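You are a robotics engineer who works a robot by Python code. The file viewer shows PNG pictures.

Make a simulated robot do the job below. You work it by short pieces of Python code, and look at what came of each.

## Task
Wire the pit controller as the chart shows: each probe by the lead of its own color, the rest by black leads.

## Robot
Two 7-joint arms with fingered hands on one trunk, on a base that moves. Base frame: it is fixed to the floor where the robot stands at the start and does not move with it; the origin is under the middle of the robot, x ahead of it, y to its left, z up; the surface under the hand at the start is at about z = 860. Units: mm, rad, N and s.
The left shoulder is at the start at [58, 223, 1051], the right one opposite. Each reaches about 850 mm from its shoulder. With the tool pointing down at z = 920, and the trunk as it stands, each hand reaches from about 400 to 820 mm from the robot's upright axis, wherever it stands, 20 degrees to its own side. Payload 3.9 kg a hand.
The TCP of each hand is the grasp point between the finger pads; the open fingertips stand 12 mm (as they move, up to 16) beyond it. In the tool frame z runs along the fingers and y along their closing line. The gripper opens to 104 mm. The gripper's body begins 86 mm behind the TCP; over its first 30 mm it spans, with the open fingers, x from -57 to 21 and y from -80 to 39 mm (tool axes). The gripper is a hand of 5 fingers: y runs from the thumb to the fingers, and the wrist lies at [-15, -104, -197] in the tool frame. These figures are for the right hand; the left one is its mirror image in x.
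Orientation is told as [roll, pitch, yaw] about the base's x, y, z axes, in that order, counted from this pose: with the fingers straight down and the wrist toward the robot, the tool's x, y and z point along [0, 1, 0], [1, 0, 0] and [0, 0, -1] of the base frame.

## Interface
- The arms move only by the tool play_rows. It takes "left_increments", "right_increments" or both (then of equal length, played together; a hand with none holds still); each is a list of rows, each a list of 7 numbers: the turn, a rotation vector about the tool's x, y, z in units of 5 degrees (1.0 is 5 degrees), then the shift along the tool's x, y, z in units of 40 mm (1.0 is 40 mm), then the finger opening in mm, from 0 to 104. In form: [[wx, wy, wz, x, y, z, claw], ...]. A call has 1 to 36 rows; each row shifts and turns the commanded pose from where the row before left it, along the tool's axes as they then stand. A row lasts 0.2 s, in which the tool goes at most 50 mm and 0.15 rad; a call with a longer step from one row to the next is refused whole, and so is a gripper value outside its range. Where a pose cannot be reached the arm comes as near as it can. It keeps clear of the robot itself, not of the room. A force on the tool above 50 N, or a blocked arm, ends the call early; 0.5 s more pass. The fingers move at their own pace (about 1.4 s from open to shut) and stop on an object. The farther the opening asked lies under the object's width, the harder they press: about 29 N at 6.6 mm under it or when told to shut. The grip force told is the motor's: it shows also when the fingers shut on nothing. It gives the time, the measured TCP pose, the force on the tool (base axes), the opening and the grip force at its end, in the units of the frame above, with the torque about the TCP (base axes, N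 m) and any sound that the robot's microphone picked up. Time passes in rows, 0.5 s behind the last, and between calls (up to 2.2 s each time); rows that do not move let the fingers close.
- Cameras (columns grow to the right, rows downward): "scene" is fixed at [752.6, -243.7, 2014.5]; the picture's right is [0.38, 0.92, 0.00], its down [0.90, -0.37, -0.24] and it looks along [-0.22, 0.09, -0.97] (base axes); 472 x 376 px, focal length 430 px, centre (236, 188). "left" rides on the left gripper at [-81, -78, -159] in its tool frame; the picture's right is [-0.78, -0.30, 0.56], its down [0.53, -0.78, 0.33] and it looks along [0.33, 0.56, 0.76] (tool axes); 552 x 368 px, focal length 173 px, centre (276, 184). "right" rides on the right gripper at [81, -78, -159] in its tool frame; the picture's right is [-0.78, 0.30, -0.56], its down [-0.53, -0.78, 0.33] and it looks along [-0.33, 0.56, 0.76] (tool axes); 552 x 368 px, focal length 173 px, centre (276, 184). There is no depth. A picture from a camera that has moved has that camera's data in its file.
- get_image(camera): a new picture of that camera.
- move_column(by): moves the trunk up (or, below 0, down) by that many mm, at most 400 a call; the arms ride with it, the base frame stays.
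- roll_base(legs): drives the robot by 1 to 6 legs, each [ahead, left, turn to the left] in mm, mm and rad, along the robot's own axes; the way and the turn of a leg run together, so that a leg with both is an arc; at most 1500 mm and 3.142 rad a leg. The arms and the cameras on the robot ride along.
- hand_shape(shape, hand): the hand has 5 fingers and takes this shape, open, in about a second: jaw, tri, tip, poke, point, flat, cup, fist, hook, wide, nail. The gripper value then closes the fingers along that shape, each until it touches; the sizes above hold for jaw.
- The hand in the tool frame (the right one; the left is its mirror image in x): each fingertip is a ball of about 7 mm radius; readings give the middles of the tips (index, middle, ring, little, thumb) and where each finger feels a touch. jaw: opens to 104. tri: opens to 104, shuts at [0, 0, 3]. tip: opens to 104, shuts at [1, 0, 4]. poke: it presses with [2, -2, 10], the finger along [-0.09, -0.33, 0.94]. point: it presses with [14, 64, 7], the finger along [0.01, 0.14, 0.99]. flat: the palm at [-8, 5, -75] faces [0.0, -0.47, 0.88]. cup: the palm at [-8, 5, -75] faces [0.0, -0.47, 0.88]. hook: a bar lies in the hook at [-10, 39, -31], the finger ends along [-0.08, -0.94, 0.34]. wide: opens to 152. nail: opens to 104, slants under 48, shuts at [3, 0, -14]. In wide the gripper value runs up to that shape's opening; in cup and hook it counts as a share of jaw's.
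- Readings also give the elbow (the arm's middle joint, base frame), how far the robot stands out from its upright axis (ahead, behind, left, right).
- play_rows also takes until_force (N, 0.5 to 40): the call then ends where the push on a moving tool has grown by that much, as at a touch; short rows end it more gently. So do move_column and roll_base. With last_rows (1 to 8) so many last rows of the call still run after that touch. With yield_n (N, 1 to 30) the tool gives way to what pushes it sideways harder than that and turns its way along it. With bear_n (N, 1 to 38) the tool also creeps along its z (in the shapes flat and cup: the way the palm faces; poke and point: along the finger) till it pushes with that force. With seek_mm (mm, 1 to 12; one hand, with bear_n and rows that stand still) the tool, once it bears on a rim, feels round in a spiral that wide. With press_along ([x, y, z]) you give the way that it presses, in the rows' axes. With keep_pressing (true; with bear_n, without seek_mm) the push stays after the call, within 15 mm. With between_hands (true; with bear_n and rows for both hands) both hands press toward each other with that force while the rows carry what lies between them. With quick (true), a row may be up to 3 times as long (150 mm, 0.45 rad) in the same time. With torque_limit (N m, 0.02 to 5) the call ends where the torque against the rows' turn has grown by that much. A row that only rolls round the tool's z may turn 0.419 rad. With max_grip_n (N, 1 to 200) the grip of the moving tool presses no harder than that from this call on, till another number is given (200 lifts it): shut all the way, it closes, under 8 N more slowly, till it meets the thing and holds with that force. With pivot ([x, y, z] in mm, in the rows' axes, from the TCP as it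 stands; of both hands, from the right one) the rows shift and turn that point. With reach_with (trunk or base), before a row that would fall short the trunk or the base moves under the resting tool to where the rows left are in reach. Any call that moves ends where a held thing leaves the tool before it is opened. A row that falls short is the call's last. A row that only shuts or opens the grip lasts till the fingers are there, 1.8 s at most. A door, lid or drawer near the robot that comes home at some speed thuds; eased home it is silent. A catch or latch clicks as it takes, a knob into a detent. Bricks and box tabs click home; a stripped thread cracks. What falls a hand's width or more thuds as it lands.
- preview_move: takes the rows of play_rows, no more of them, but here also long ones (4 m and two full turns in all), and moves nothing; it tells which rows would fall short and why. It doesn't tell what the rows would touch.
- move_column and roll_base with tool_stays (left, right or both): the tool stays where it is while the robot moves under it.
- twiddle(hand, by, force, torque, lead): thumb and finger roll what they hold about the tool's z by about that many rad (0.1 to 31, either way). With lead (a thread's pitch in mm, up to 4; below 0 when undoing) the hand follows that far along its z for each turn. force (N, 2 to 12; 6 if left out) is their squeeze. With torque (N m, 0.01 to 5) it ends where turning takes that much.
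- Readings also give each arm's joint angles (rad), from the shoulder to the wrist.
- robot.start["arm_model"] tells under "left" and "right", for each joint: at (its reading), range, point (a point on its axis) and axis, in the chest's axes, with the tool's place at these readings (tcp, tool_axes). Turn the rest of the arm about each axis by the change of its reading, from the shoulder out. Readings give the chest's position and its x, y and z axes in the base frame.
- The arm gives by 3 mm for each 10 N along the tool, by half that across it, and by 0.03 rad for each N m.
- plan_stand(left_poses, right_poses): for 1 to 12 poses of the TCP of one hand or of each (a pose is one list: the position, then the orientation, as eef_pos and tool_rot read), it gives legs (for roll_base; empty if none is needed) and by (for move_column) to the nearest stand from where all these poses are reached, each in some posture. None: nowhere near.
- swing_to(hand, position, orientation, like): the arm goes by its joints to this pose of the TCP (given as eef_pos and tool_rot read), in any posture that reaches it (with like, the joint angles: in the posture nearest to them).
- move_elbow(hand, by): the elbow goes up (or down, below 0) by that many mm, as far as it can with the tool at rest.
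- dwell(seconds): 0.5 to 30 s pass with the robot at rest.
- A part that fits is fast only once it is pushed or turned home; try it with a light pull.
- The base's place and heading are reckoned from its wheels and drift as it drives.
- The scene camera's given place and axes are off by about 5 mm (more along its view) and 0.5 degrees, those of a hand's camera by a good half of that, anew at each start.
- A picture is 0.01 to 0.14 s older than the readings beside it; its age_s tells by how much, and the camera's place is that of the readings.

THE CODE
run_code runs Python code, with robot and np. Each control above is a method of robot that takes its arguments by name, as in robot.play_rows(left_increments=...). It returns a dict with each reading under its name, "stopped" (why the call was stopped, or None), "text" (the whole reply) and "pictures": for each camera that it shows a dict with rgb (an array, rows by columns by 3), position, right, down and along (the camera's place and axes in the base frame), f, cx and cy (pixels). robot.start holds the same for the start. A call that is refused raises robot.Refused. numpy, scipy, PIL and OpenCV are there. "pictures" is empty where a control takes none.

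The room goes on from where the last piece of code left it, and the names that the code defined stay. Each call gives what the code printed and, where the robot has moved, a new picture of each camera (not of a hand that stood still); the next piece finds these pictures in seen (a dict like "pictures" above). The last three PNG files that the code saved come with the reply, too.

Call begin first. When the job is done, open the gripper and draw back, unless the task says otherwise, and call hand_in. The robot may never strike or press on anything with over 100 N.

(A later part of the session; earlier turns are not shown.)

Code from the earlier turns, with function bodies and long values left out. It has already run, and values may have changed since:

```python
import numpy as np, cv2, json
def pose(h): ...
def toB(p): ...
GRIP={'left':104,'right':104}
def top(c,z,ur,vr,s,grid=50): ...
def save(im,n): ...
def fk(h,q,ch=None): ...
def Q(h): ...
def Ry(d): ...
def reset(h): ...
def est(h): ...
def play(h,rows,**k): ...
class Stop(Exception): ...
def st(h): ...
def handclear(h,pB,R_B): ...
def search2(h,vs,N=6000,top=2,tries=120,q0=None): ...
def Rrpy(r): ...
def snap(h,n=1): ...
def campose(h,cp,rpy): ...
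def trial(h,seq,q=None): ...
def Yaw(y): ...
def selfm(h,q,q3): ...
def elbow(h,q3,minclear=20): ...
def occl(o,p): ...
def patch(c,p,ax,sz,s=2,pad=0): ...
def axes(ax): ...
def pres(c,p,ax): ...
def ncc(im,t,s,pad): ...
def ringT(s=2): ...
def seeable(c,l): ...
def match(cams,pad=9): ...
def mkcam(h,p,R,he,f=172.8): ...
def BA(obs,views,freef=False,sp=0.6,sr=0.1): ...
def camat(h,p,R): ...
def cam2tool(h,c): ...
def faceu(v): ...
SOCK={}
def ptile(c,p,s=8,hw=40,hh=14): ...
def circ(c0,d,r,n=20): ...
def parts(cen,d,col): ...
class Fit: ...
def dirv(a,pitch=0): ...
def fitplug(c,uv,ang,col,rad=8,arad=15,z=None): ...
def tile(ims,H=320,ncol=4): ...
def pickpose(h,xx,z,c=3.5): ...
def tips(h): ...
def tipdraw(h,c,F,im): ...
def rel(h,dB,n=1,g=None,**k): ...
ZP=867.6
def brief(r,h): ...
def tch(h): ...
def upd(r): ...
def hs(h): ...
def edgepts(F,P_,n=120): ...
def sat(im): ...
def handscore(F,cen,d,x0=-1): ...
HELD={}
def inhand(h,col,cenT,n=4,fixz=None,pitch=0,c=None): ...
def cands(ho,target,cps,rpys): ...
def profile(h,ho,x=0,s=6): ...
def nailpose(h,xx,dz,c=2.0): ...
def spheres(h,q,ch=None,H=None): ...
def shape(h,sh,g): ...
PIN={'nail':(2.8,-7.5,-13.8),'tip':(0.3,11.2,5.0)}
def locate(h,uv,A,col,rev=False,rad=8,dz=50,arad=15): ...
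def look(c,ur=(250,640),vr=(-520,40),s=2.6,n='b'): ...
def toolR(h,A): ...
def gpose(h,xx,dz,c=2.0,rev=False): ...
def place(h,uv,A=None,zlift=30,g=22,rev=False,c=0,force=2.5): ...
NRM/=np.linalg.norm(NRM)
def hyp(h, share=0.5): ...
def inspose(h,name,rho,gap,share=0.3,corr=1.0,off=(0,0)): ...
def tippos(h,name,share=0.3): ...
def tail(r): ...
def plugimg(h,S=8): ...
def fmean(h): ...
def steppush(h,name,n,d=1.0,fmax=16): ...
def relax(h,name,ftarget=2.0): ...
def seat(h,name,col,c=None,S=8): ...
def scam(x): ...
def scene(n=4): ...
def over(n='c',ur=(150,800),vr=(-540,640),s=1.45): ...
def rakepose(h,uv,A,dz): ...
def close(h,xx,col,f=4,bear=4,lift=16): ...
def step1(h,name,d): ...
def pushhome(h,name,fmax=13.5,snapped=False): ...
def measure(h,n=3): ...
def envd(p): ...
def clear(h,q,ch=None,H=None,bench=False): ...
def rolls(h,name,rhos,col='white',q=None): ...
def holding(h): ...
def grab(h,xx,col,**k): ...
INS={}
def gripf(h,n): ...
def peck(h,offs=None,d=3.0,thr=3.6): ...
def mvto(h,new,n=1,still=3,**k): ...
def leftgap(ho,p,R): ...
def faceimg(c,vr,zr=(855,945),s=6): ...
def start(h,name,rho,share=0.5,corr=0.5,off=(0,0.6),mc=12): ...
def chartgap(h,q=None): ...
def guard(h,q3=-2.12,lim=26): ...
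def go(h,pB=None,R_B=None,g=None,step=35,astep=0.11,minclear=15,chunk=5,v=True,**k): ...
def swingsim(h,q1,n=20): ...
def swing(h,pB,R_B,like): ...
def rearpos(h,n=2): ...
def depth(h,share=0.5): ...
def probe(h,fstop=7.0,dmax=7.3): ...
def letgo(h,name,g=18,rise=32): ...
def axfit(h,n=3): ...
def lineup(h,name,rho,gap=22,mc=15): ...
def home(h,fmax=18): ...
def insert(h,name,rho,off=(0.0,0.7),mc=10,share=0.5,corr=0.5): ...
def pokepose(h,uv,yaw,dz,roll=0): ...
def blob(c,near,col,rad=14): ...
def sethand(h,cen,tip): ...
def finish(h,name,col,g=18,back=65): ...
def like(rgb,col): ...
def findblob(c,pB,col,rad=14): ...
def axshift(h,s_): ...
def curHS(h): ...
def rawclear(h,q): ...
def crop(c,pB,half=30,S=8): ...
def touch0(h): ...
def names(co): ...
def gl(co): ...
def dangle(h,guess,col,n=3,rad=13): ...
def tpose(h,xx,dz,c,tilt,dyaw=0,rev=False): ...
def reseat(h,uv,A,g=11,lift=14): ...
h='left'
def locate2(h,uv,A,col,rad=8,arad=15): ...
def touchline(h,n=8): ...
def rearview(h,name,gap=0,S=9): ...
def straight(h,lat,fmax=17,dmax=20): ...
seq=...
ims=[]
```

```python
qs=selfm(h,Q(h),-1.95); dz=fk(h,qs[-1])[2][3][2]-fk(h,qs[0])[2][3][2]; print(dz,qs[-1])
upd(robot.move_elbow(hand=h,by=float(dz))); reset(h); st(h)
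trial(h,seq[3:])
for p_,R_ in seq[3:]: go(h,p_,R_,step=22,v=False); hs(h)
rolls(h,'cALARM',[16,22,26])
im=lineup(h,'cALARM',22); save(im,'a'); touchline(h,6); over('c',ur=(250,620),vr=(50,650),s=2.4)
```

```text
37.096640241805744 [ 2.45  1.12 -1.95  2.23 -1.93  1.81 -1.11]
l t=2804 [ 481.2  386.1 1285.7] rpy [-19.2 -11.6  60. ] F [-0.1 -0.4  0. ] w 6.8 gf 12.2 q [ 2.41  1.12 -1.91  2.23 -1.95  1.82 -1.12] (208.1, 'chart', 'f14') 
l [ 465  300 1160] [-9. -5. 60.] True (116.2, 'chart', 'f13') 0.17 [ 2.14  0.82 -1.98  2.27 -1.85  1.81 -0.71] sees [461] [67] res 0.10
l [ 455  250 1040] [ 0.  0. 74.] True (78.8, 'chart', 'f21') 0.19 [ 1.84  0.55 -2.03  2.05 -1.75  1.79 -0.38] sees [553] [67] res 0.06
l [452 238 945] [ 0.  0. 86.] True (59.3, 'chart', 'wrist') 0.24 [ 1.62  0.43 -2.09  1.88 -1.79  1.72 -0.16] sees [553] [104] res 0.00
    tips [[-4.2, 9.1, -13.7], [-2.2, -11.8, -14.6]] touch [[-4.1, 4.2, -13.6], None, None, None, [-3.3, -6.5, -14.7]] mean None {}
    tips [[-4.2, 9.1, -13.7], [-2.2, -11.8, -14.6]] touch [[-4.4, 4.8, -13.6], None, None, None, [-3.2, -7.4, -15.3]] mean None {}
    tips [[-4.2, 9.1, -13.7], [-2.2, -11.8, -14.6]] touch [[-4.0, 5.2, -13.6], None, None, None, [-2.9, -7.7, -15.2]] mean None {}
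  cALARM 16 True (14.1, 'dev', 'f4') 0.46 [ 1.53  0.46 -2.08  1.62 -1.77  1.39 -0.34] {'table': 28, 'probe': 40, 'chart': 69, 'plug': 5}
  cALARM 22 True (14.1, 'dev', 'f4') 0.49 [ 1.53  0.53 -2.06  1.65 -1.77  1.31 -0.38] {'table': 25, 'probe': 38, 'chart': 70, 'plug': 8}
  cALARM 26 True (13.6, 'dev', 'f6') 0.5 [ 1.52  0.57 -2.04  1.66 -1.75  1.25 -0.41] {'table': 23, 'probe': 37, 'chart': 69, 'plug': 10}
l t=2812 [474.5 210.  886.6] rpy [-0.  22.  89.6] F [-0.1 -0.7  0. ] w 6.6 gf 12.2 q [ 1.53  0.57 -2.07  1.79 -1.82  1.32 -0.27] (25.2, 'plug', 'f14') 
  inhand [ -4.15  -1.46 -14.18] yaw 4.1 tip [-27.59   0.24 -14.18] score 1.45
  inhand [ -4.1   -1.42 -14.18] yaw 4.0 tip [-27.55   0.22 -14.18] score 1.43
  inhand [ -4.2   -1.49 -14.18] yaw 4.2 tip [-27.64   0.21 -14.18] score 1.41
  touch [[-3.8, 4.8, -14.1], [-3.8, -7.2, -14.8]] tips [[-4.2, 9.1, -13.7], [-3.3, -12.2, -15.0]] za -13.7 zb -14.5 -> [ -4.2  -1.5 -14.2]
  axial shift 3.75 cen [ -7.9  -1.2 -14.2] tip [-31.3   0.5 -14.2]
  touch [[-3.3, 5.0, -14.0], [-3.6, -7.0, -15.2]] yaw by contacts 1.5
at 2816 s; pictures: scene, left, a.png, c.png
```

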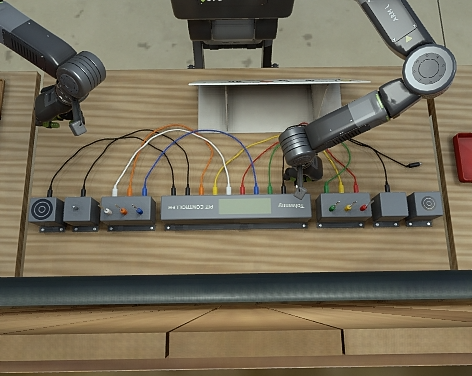

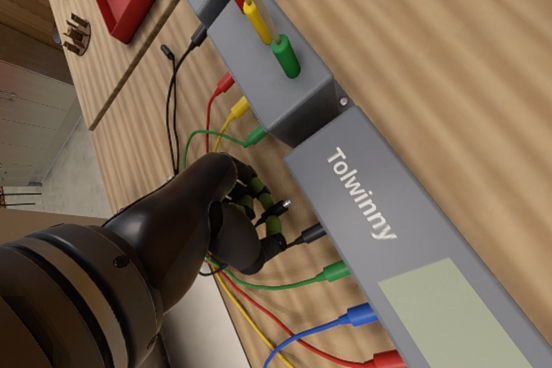

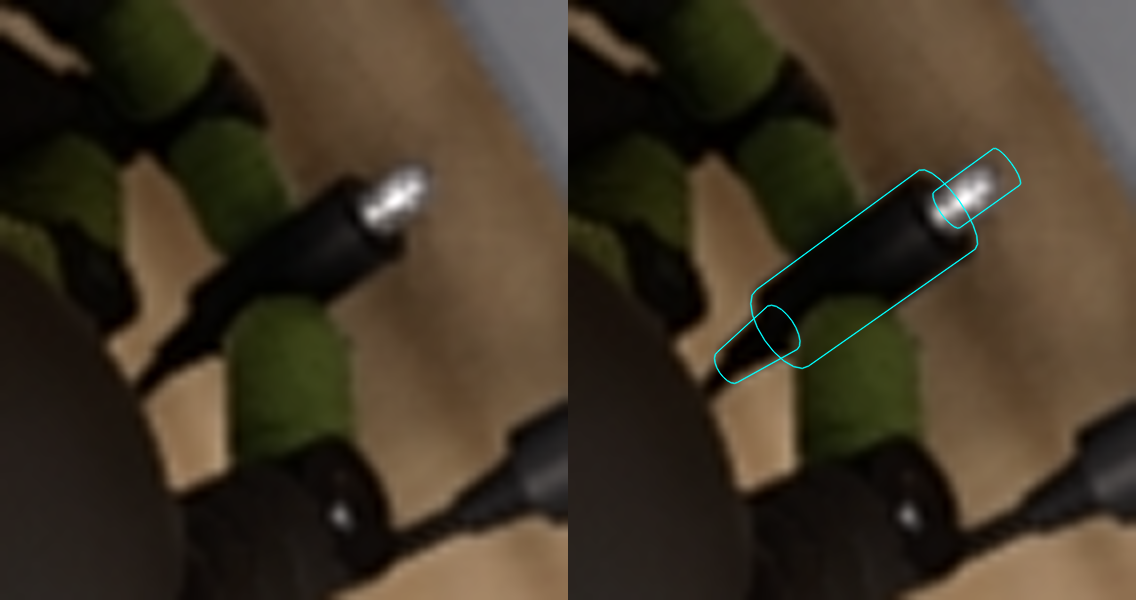

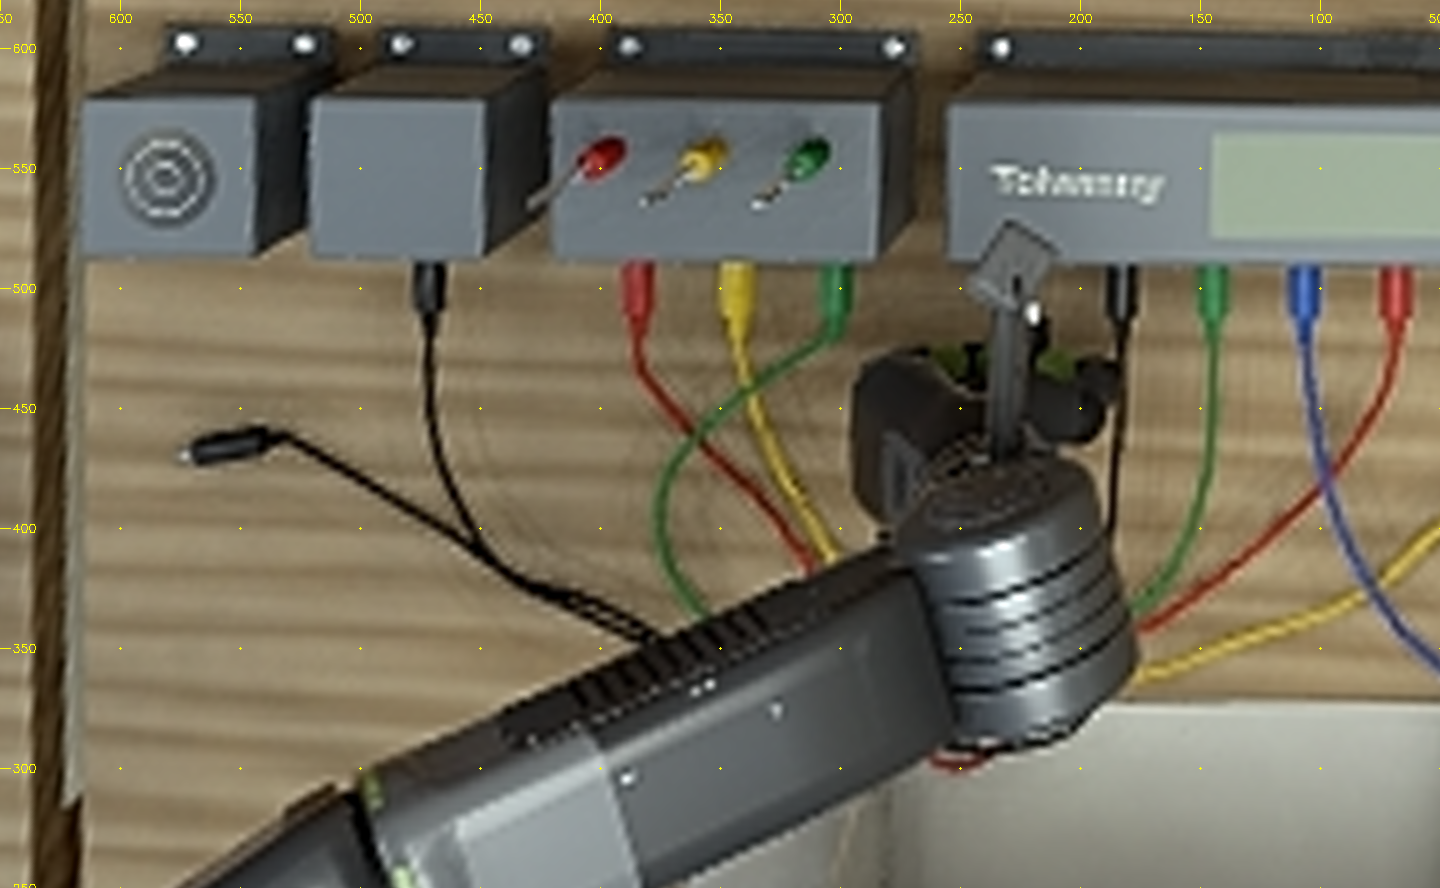

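```python
axshift(h,-1.6)
start(h,'cALARM',22,0.6,0.7,(0.2,0.3),10); print(tippos(h,'cALARM',0.6))
S=INS[h]; r0=rearpos(h)
for d_ in (-1,0.5,2,3.5,5,6.3):
    f_=mvto(h,[d_,0,0])
    if -f_[0]>7: break
print('depth %.1f slip %.1f'%(depth(h),r0-rearpos(h))); save(rearview(h,'cALARM',6),'a'); hs(h)
```

```text
end clearance (15.8, 'dev', 'f4') 0.51
   c [-3.  0.  0.] F [ 0.  -0.3 -0.3] w 6.3 
[-3.41  0.25  1.02]
   c [-1.  0.  0.] F [-0.1 -0.1  0.1] w 6.3 
   c [0.5 0.  0. ] F [ 0.1  0.1 -0.3] w 6.3 
   c [2. 0. 0.] F [-0.9  0.3 -0.2] w 6.3 
   c [3.5 0.  0. ] F [-2.1  0.6 -0.6] w 6.3 
   c [5. 0. 0.] F [-3.8  0.9 -0.5] w 6.3 
   c [6.3 0.  0. ] F [-5.3  1.6 -0.8] w 6.3 
depth 3.6 slip 0.5
    tips [[-4.2, 8.9, -13.3], [-2.3, -12.5, -14.9]] touch [[-3.2, 5.8, -14.8], None, None, None, [-2.2, -6.7, -15.4]] mean [-5.3  1.6 -0.8] {}
at 2824 s; pictures: scene, left, a.png
```

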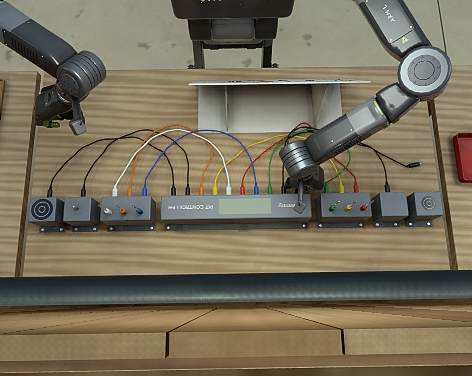

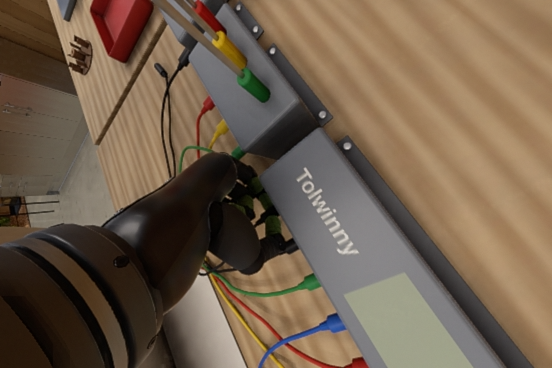

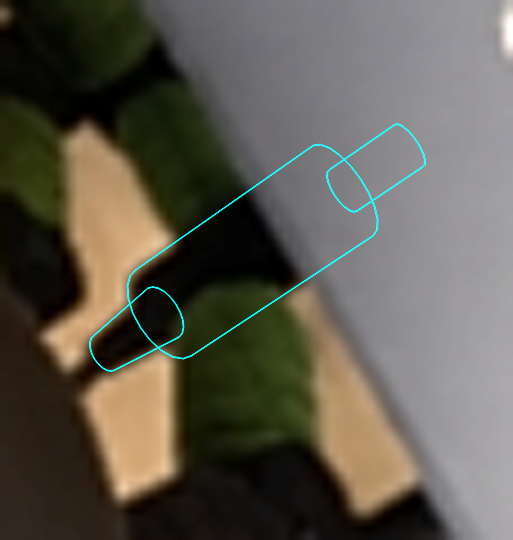

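```python
ok=straight(h,(-0.5,-0.3),fmax=14.5); save(rearview(h,'cALARM',0),'b'); print(ok,depth(h)); hs(h)
if ok: mvto(h,S['c']+[0.9,0,0]); finish(h,'cALARM','black',g=18); over('c',ur=(250,620),vr=(50,650),s=2.4)
```

```text
c [ 7.6 -0.5 -0.3] F [-5.8  1.6 -0.6] w 6.3 
   c [ 8.9 -0.5 -0.3] F [-7.   2.5 -0.4] w 6.3 
   c [10.2 -0.5 -0.3] F [-8.3  1.7 -0.5] w 6.3 
   c [11.5 -0.5 -0.3] F [-9.5  2.5 -0.4] w 6.2 
   c [12.8 -0.5 -0.3] F [-10.7   2.3  -0.4] w 6.2 
   c [14.1 -0.5 -0.3] F [-11.3   2.6  -0.4] w 6.2 
   c [15.4 -0.5 -0.3] F [-9.8  2.3  0.3] w 6.2 snap
True 10.152727274982738
    tips [[-4.2, 8.9, -13.3], [-1.8, -11.6, -15.2]] touch [[-3.1, 4.8, -13.9], None, None, None, [-1.5, -6.0, -14.9]] mean [-9.8  2.3  0.3] {}
   c [16.3 -0.5 -0.3] F [-9.3  2.3  0. ] w 6.2 
   c [17.1 -0.5 -0.3] F [-9.2  2.8 -0.1] w 6.2 
   c [17.9 -0.5 -0.3] F [-12.1   2.2   0.2] w 6.3 
   c [14.4 -0.5 -0.3] F [-6.7  3.4 -0.2] w 6.3 
   c [11.  -0.5 -0.3] F [-2.1  1.9 -0.8] w 6.3 
   c [10.  -0.5 -0.3] F [-1.4  2.4 -0.9] w 6.3 
   c [ 9.3 -0.5 -0.3] F [ 0.8  2.2 -0.6] w 6.3 
    tips [[-3.3, 17.2, -13.2], [-2.9, -16.8, -15.3]] touch None mean [ 0.7  0.8 -0.1] {}
l t=2841 [503.5 222.  917.7] rpy [ 2.6 22.  88.6] F [ 0.2 -0.7  0.3] w 17.6 gf 0.1 q [ 1.6   0.58 -2.05  1.7  -1.69  1.36 -0.46] (21.2, 'dev', 'f2') 
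  seat cALARM gap 0.00 score 65.64 cam [  2. -11. 204.]
at 2843 s; pictures: scene, left, b.png, a.png, c.png
```

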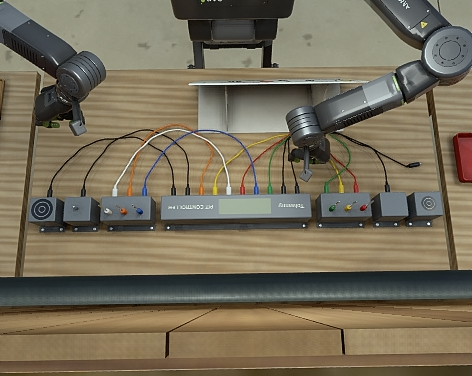

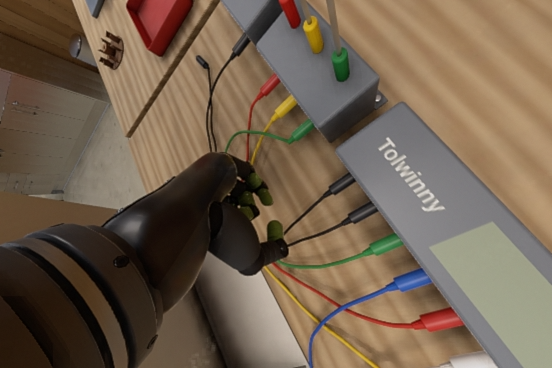

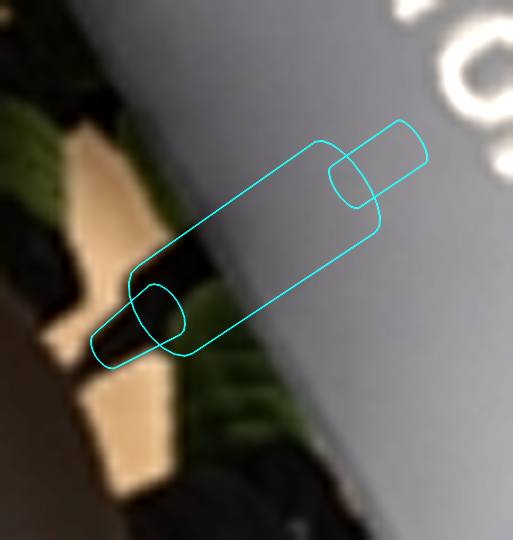

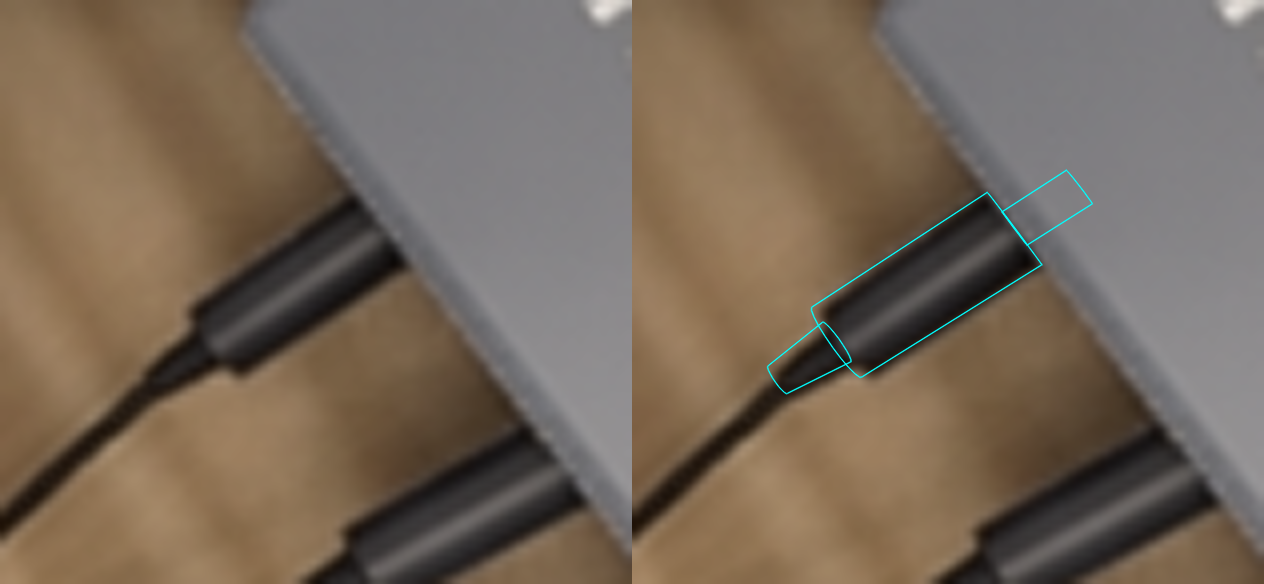

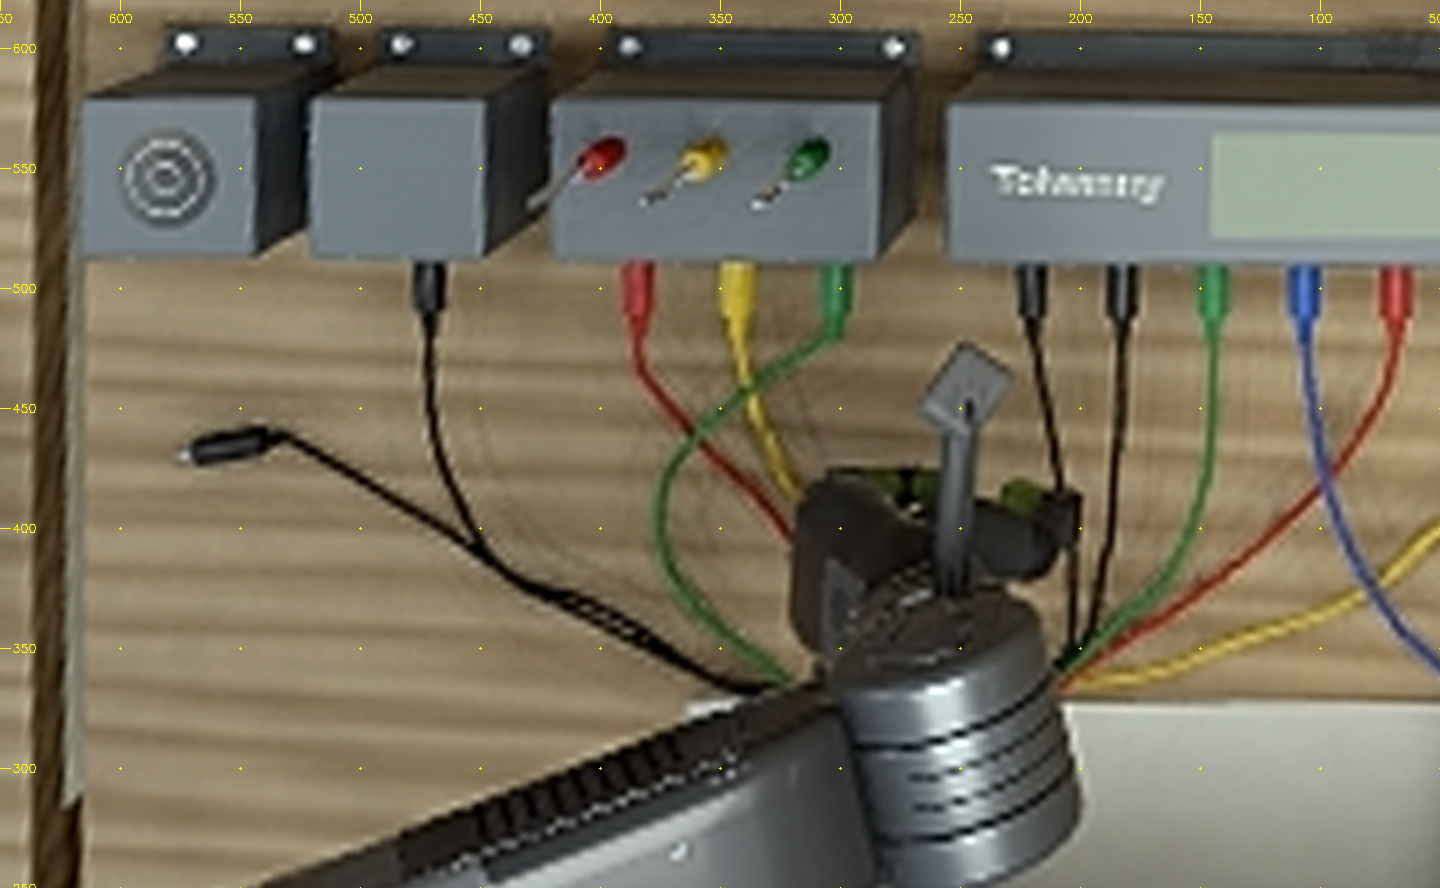

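```python
go(h,[440,290,1020],Yaw(100),g=22,v=False); go(h,[435,450,1030],Yaw(140),v=False); go(h,[430,530,980],Yaw(182),v=False)
xx,sc,im=locate2(h,[434,554],100,'black'); save(im,'b'); st(h)
```

```text
plug [434.4 553.3 100.2] score 63.62
l t=2850 [438.9 533.2 904.4] rpy [  -0.    -0.1 -170.1] F [ 0.4 -0.1  0.2] w 21.3 gf 0.0 q [ 1.52  0.94 -2.15  1.07 -1.13  1.65  0.19] (55.1, 'dev', 'f16')
at 2850 s; pictures: scene, left, b.png
```

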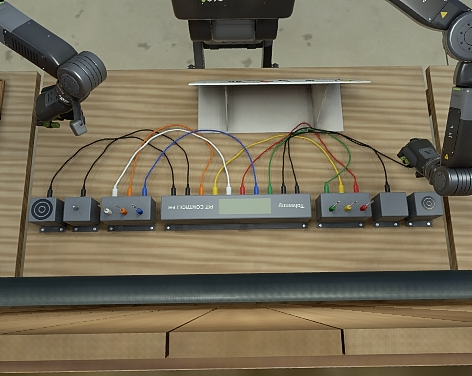

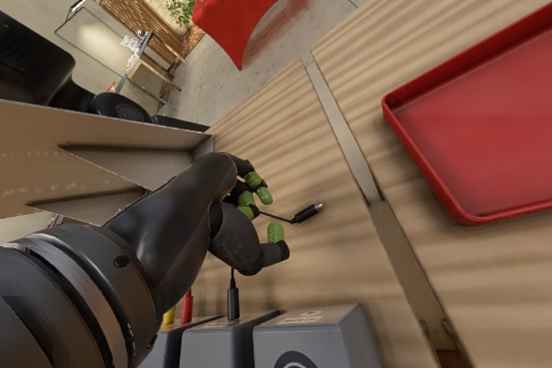

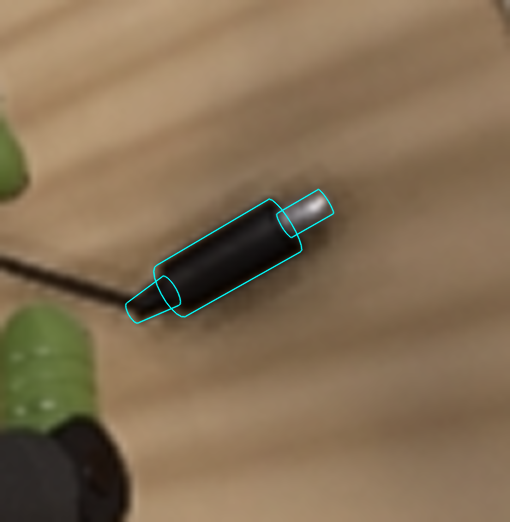

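```python
grab(h,xx,'black',c=3,mc=7); gripf(h,12); hs(h)
seq=[([436,570,925],Yaw(178)),([442,595,935],Yaw(135)),([450,590,935],Yaw(95)),([455,555,925],Yaw(90))]
q=trial(h,seq)
for p_,R_ in seq: go(h,p_,R_,step=18,v=False); hs(h)
im=lineup(h,'dALARM',10); save(im,'a'); touchline(h,6)
```

```text
l t=2854 [436.2 548.6 854.9] rpy [   0.     0.2 -169.8] F [-0.9 -0.1 -0.4] w 22.1 gf 0.1 q [ 1.38  0.88 -2.17  0.9  -1.1   1.57  0.09] (24.4, 'table', 'f0') stopped in row 6 (left hand): the force on the tool changed by as much as was asked; the commanded pose now lies on the row's line, as far along as the tool got
    tips [[-2.1, 17.9, -13.8], [-2.8, -19.5, -15.8]] touch None mean None {}
    tips [[-4.4, 8.5, -14.3], [-2.9, -13.3, -14.3]] touch [[-4.1, 5.1, -14.0], None, None, None, [-3.3, -6.7, -14.3]] mean [-0.3 -0.1  1.4] {}
l t=2858 [435.3 548.3 865.2] rpy [   0.     0.2 -169.7] F [ 0.6 -0.3  0.2] w 6.8 gf 5.1 q [ 1.41  0.9  -2.16  0.94 -1.11  1.58  0.1 ] (36.0, 'table', 'f0') 
    tips [[-3.7, 10.3, -14.4], [-2.3, -13.3, -15.3]] touch [[-2.8, 3.6, -12.1], None, None, None, [-3.1, -8.1, -12.5]] mean None {}
    tips [[-3.8, 9.2, -13.9], [-4.2, -12.7, -16.4]] touch [[-1.8, 3.8, -11.6], None, None, None, [-2.3, -7.7, -13.6]] mean [ 0.2  0.2 -0.6] {}
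l [436 570 925] [  0.   0. 178.] True (53.5, 'dev', 'f16') 0.32 [ 1.59  0.97 -2.2   1.08 -1.25  1.68 -0.02] sees [553] [461] res 0.10
l [442 595 935] [  0.   0. 135.] True (64.4, 'dev', 'f15') 0.26 [ 1.73  1.06 -2.31  1.38 -1.67  1.57 -0.45] sees [553] [553] res 0.20
l [450 590 935] [ 0.  0. 95.] True (70.7, 'dev', 'f14') 0.15 [ 1.84  1.2  -2.41  1.69 -2.09  1.38 -0.82] sees [553] [461] res 0.09
l [455 555 925] [ 0.  0. 90.] True (76.8, 'dev', 'f14') 0.15 [ 1.81  1.15 -2.41  1.76 -2.12  1.37 -0.77] sees [553] [461] res 0.08
    tips [[-3.8, 9.2, -13.9], [-3.0, -11.6, -15.8]] touch [[-1.6, 4.0, -11.5], None, None, None, [-3.1, -7.9, -13.4]] mean None {}
    tips [[-3.8, 9.2, -13.9], [-2.9, -12.7, -15.8]] touch [[-2.6, 4.0, -10.7], None, None, None, [-3.1, -8.7, -12.8]] mean None {}
    tips [[-3.8, 9.2, -13.9], [-2.9, -12.7, -15.8]] touch [[-1.1, 4.4, -11.2], None, None, None, [-3.5, -7.6, -13.5]] mean None {}
    tips [[-3.8, 9.2, -13.9], [-2.9, -12.7, -15.8]] touch [[-1.5, 4.3, -10.4], None, None, None, [-2.7, -8.1, -12.9]] mean None {}
l t=2868 [477.8 545.9 887. ] rpy [ 0.  10.  89.7] F [-0.3  0.1 -0.4] w 5.9 gf 11.6 q [ 1.56  1.17 -2.12  1.6  -2.04  1.26 -0.94] (49.3, 'dev', 'f4') 
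  inhand [ -5.28  -2.47 -13.46] yaw -5.5 tip [-28.67  -4.74 -13.46] score 1.33
  inhand [ -5.27  -2.5  -13.46] yaw -5.5 tip [-28.66  -4.74 -13.46] score 1.33
  inhand [ -5.17  -2.53 -13.46] yaw -5.0 tip [-28.58  -4.59 -13.46] score 1.30
  touch [[-0.7, 4.3, -10.8], [-1.7, -8.0, -12.7]] tips [[-3.8, 9.2, -13.9], [-1.6, -13.2, -15.1]] za -12.1 zb -12.7 -> [ -4.7  -2.  -12.5]
  axial shift 0.75 cen [ -5.5  -2.1 -12.5] tip [-28.9  -4.3 -12.5]
  touch [[-0.9, 3.9, -11.0], [-3.4, -7.8, -13.0]] yaw by contacts 12.4
at 2872 s; pictures: scene, left, a.png
```

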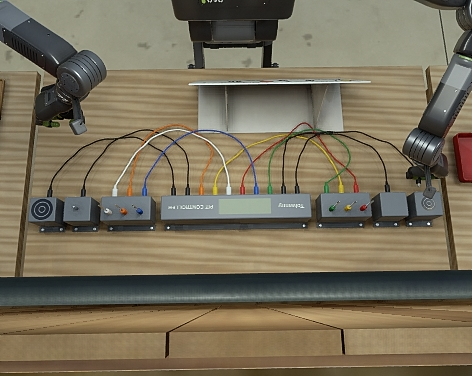

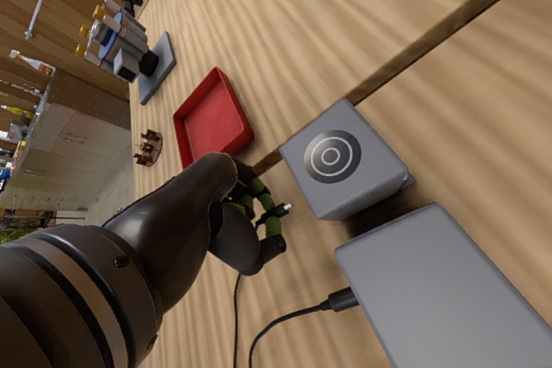

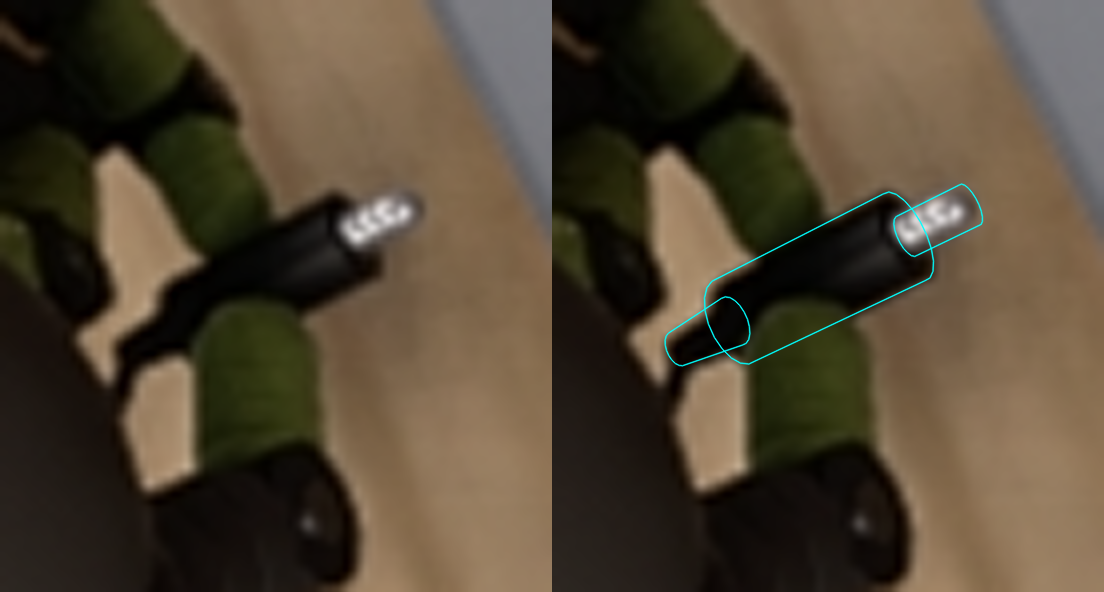

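```python
go(h,[450,560,925],Yaw(105),step=18,v=False)
go(h,*gpose(h,np.r_[440,565,58],28,0),step=18,v=False)
place(h,[440,565],58,zlift=45); upd(robot.dwell(seconds=2))
c=snap(h,3); save(top(c,866,(360,530),(450,660),5,grid=20),'a')
```

```text
l t=2878 [437.7 562.  855.5] rpy [  0.   -0.1 147.8] F [-0.4 -1.4  1.2] w 5.9 gf 12.0 q [ 1.36  0.98 -2.    1.23 -1.66  1.58 -0.26] (26.8, 'table', 'f0') stopped in row 5 (left hand): the force on the tool changed by as much as was asked; the commanded pose now lies on the row's line, as far along as the tool got
    tips [[-1.3, 17.5, -14.0], [-2.0, -19.5, -15.2]] touch None mean None {}
at 2882 s; pictures: scene, left, a.png
```

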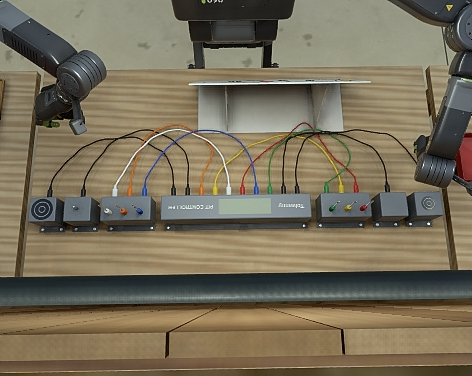

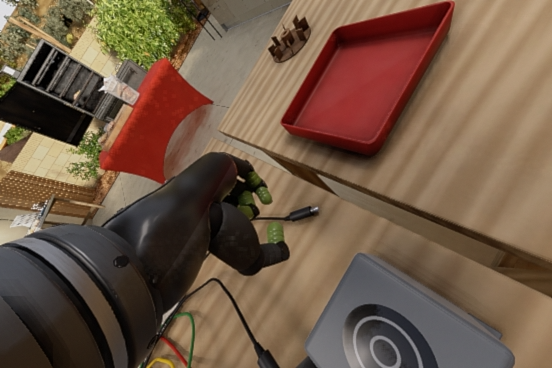

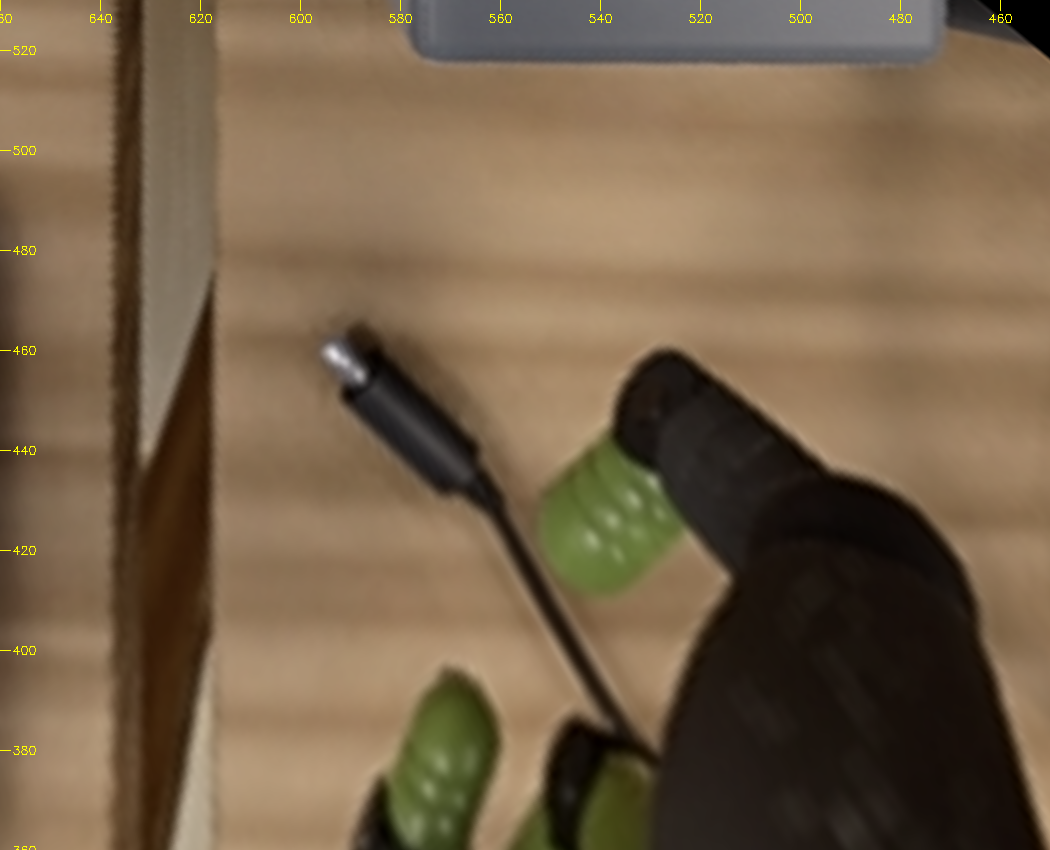

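```python
xx,sc,im=locate2(h,[445,578],46,'black'); save(im,'b')
def grab2(h,xx,col,c=3):
    g=GRIP[h]; go(h,*gpose(h,xx,20,c),step=20,v=False,minclear=7); go(h,*gpose(h,xx,5,c),step=15,v=False,minclear=7)
    rel(h,[0,0,-9],n=6,until_force=2.5); st(h)
    play(h,[[0,0,0,0,0,0,g]]*3,bear_n=3); st(h); hs(h)
    play(h,[[0,0,0,0,0,0,g]]+[[0,0,0,0,0,0,0]]*2,max_grip_n=5,bear_n=3); hs(h)
    p,R=est(h); cenT=R.T@(np.r_[xx[:2],ZP]-p); cenT[2]=(cenT[2]+2*PIN['nail'][2])/3
    HELD[h]=dict(cen=cenT,d=R.T@dirv(xx[2]),col=col); rel(h,[0,0,14],n=2); hs(h)
    if not holding(h): HELD.pop(h,None); raise Stop('not holding')
if sc>35:
    grab2(h,xx,'black'); gripf(h,12); hs(h)
    go(h,[450,572,915],Yaw(118),step=18,v=False); go(h,[458,555,915],Yaw(92),step=18,v=False); hs(h)
    im=lineup(h,'dALARM',10); save(im,'a'); touchline(h,6)
```

```text
plug [445.3 578.3  46.1] score 64.26
l t=2886 [441.7 575.4 853.3] rpy [ -0.1   0.1 136.3] F [-1.4  0.2  0.7] w 22.4 gf 0.1 q [ 1.36  1.01 -2.01  1.28 -1.78  1.54 -0.39] (24.4, 'table', 'f0') stopped in row 6 (left hand): the force on the tool changed by as much as was asked; the commanded pose now lies on the row's line, as far along as the tool got
l t=2887 [441.4 575.  853.1] rpy [ -0.1  -0.  136.3] F [-0.4  0.9  2.7] w 22.3 gf 0.1 q [ 1.36  1.01 -2.01  1.28 -1.78  1.54 -0.38] (23.9, 'table', 'f0') 
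    tips [[-2.2, 17.9, -13.7], [-2.0, -19.5, -15.2]] touch [[-5.9, 14.7, -7.3], None, None, None, None] mean [-0.2  0.5  2.1] {}
    tips [[-3.9, 10.6, -14.4], [-2.9, -13.1, -15.7]] touch [[-5.1, 9.7, -10.9], None, None, None, [-3.9, -7.1, -16.0]] mean [-1.   0.6  3.2] {}
    tips [[-2.7, 9.9, -13.9], [-2.8, -13.8, -15.5]] touch [[-3.3, 4.4, -13.5], None, None, None, [-2.9, -6.8, -14.0]] mean None {}
    tips [[-2.9, 8.9, -12.7], [-3.3, -12.4, -16.0]] touch [[-1.5, 5.5, -12.4], None, None, None, [-2.9, -6.4, -12.5]] mean [-0.  -0.1 -0.2] {}
    tips [[-2.9, 8.9, -12.7], [-3.3, -12.4, -16.0]] touch [[-1.8, 4.8, -12.5], None, None, None, [-2.3, -6.8, -12.2]] mean None {}
l t=2894 [476.7 547.2 885.4] rpy [-0.1 10.  89.6] F [ 0.5  0.1 -0.6] w 6.4 gf 12.0 q [ 1.49  1.19 -2.02  1.6  -2.07  1.28 -0.95] (50.8, 'dev', 'f4') 
  inhand [ -5.51  -2.7  -14.5 ] yaw -2.6 tip [-28.98  -3.77 -14.5 ] score 1.35
  inhand [ -5.59  -2.77 -14.5 ] yaw -2.5 tip [-29.07  -3.8  -14.5 ] score 1.37
  inhand [ -5.54  -2.77 -14.5 ] yaw -2.4 tip [-29.02  -3.76 -14.5 ] score 1.36
  touch [[-1.3, 3.9, -10.7], [-2.8, -7.5, -12.6]] tips [[-2.9, 9.3, -14.2], [-3.3, -12.4, -16.0]] za -12.3 zb -12.6 -> [ -4.5  -1.7 -12.5]
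  axial shift 2.5 cen [ -7.   -1.8 -12.5] tip [-30.4  -2.8 -12.5]
  touch [[-0.8, 4.0, -11.1], [-2.8, -6.9, -13.2]] yaw by contacts 10.2
at 2898 s; pictures: scene, left, b.png, a.png
```

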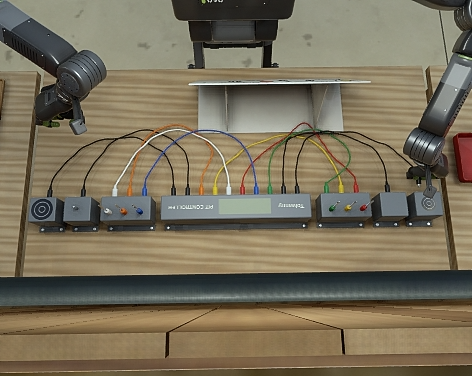

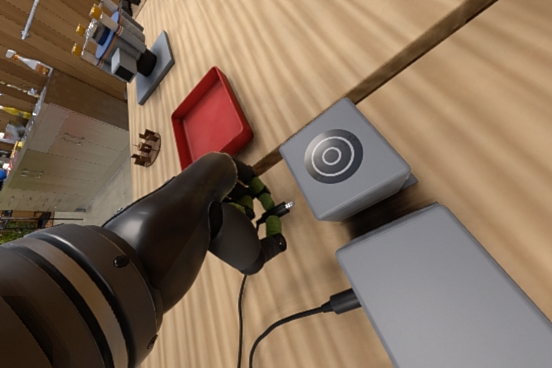

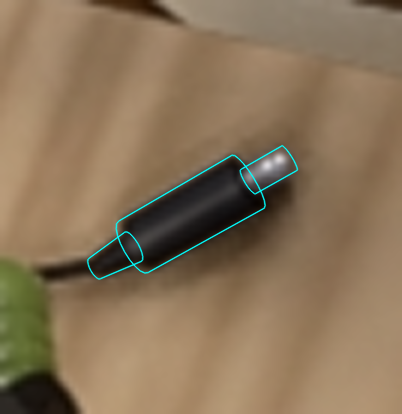

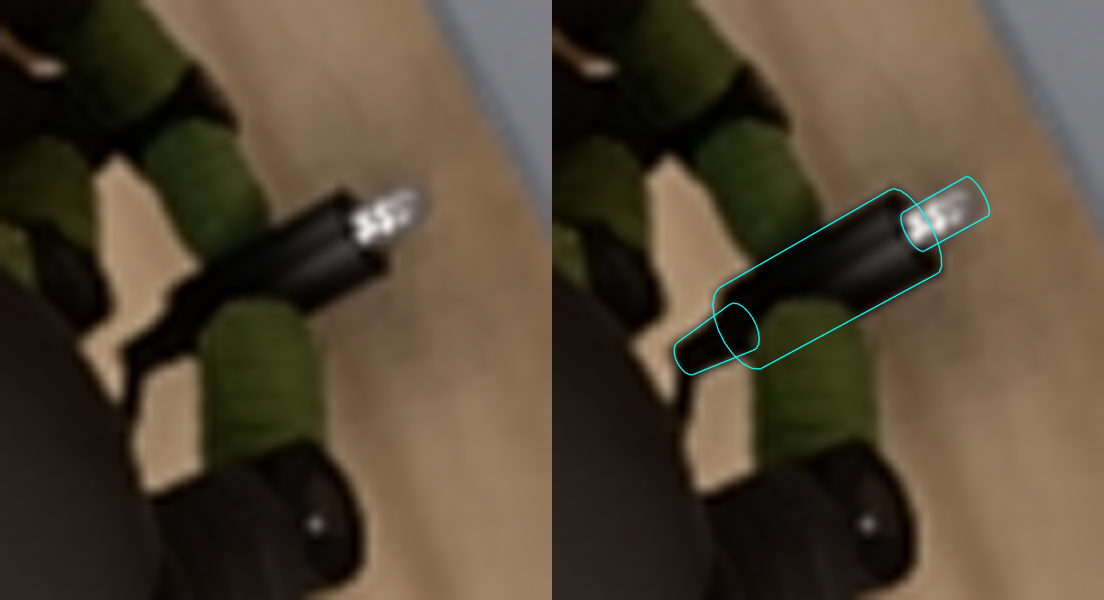

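```python
axshift(h,-0.8)
start(h,'dALARM',10,0.3,0.6,(0.0,0.3),10); print(tippos(h,'dALARM',0.3)); hs(h)
S=INS[h]; r0=rearpos(h)
for d_ in (-1,0.5,2,3.5,5,6.3):
    f_=mvto(h,[d_,0,0])
    if -f_[0]>6.5: break
print('depth %.1f slip %.1f'%(depth(h),r0-rearpos(h))); save(rearview(h,'dALARM',6),'a'); hs(h)
```

```text
end clearance (24.2, 'dev', 'f15') 0.56
   c [-3.  0.  0.] F [ 0.1 -0.1 -0.4] w 6.5 
[-3.08 -0.18  0.32]
    tips [[-3.8, 9.3, -14.9], [-3.3, -12.4, -16.0]] touch [[-1.0, 3.9, -10.5], None, None, None, [-3.0, -6.4, -12.8]] mean [ 0.1 -0.1 -0.4] {}
   c [-1.  0.  0.] F [-0.1 -0.1  0.2] w 6.5 
   c [0.5 0.  0. ] F [-0.6 -0.2 -0.1] w 6.5 
   c [2. 0. 0.] F [-1.9 -0.1 -0.3] w 6.5 
   c [3.5 0.  0. ] F [-3.3  0.2  0.5] w 6.5 
   c [5. 0. 0.] F [-3.8 -0.3  0.8] w 6.4 
   c [6.3 0.  0. ] F [-5.6 -0.5  0.6] w 6.4 
depth 3.4 slip 0.5
    tips [[-3.3, 8.4, -14.0], [-1.7, -12.0, -15.1]] touch [[-1.6, 4.1, -10.5], None, None, None, [-2.2, -6.9, -13.2]] mean [-5.6 -0.5  0.6] {}
at 2906 s; pictures: scene, left, a.png
```

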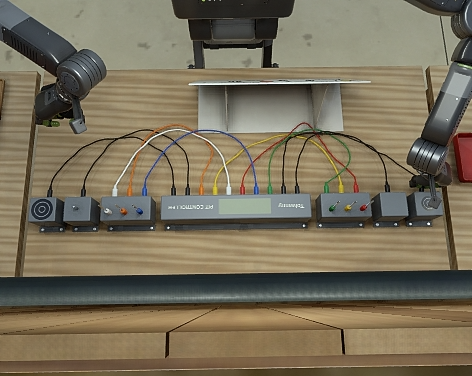

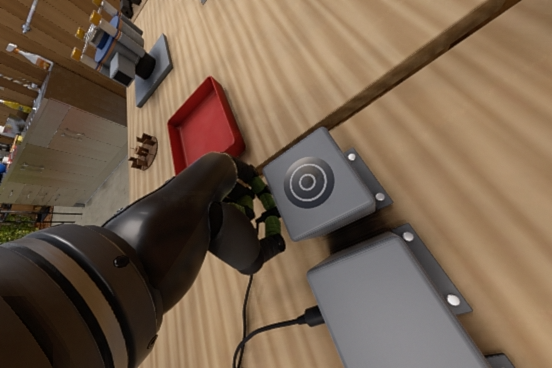

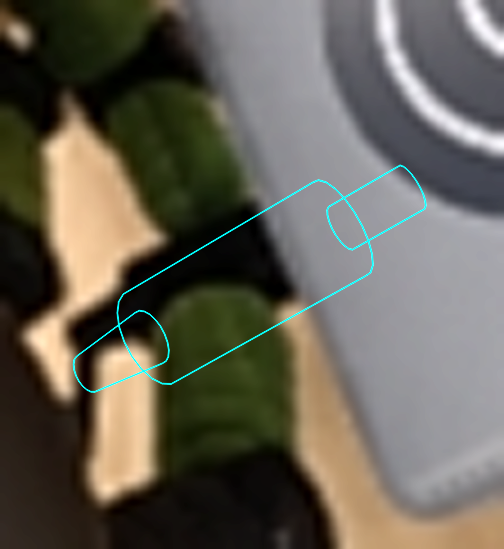

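```python
import inspect
mvto(h,[4,-1.3,0]); mvto(h,[4,-2.3,0])
save(rearview(h,'dALARM',8),'a')
```

```text
c [ 4.  -1.3  0. ] F [-2.6  0.2  1. ] w 6.1 
   c [ 4.  -2.3  0. ] F [-1.8  0.5  0.4] w 6.0
at 2908 s; pictures: scene, a.png
```

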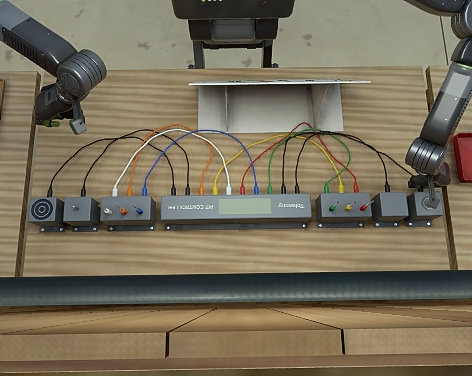

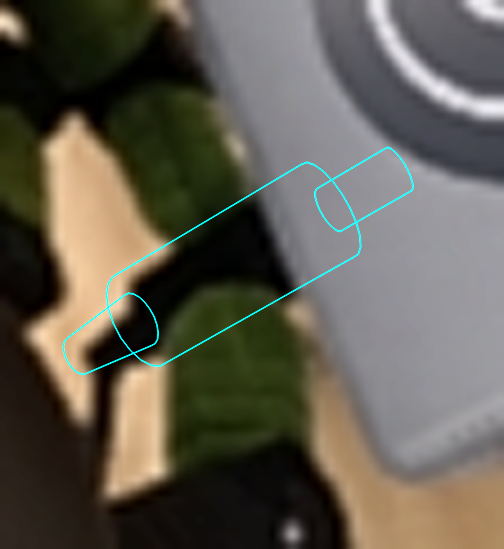

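```python
ok=straight(h,(-2.1,0),fmax=14.5); print(ok)
save(rearview(h,'dALARM',2),'a')
```

```text
c [ 5.3 -2.1  0. ] F [-4.7 -0.4  0.7] w 6.1 
   c [ 6.6 -2.1  0. ] F [-5.8 -0.5  0.7] w 6.4 
   c [ 7.9 -2.1  0. ] F [-6.8 -0.5  1. ] w 6.4 
   c [ 9.2 -2.1  0. ] F [-7.4  1.6  0.2] w 5.4 
   c [10.5 -2.1  0. ] F [-7.1 -2.   2. ] w 5.4 
   c [11.8 -2.1  0. ] F [-8.9 -1.1  1.4] w 5.4 
   c [13.1 -2.1  0. ] F [-9.  -1.9  2.2] w 5.4 
   c [14.4 -2.1  0. ] F [-9.  -1.7  1.3] w 5.4 
   c [15.7 -2.1  0. ] F [-8.9 -0.7  1.9] w 5.4 
   c [17.  -2.1  0. ] F [-10.   -0.9   1.7] w 5.3 
   c [18.3 -2.1  0. ] F [-12.7  -1.6   1.9] w 5.3 
   c [19.6 -2.1  0. ] F [-14.4  -1.2   1.6] w 5.3 
   c [20.9 -2.1  0. ] F [-16.5  -2.4   1.8] w 5.3 
False
at 2922 s; pictures: scene, left, a.png
```

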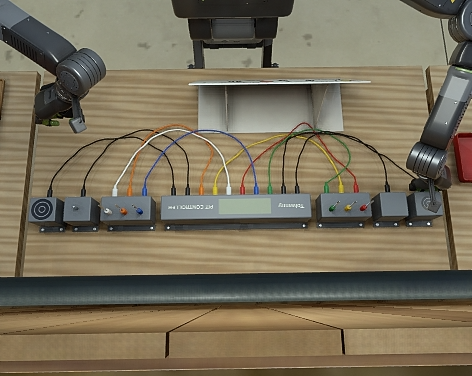

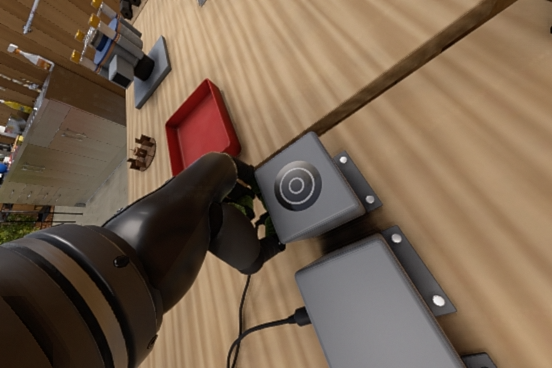

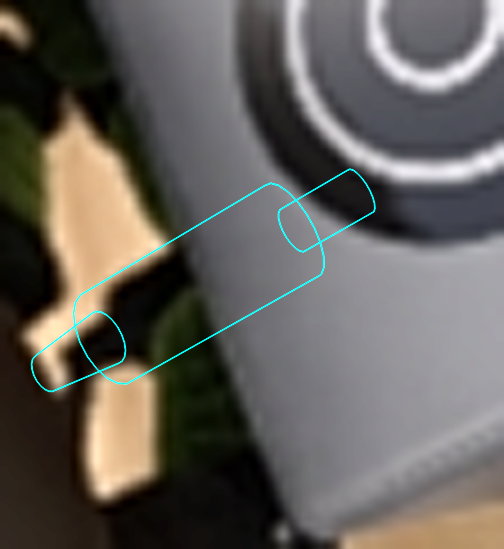

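```python
p,R=pose(h); print(toB(p)-SOCK['dALARM'], depth(h))
mvto(h,[17.5,-2.1,0]); mvto(h,[15,-2.1,0])
p,R=pose(h); print(toB(p)-SOCK['dALARM'], depth(h), 'rear',rearpos(h))
c=snap(h,4)
ims=[]
p_,R_=est(h)
for gap in (0,3,6):
    F=Fit(c,SOCK['dALARM']-NRM*26,'black',half=18,S=10); im=F.draw(SOCK['dALARM']-NRM*(14+gap),NRM); ims.append(np.clip(im.astype(float)*1.6,0,255).astype(np.uint8))
ims.append(np.clip(F.im.astype(float)*1.6,0,255).astype(np.uint8))
save(np.vstack([np.hstack(ims[:2]),np.hstack(ims[2:])]),'a')
```

```text
[-16.22  -1.63 -11.6 ] 12.940054661718683
   c [17.5 -2.1  0. ] F [-12.4  -1.3   3.2] w 5.3 
   c [15.  -2.1  0. ] F [-7.7 -1.5  0.8] w 5.3 
[-16.59  -1.77 -11.5 ] 12.521442248260996 rear -1.0
at 2924 s; pictures: scene, a.png
```

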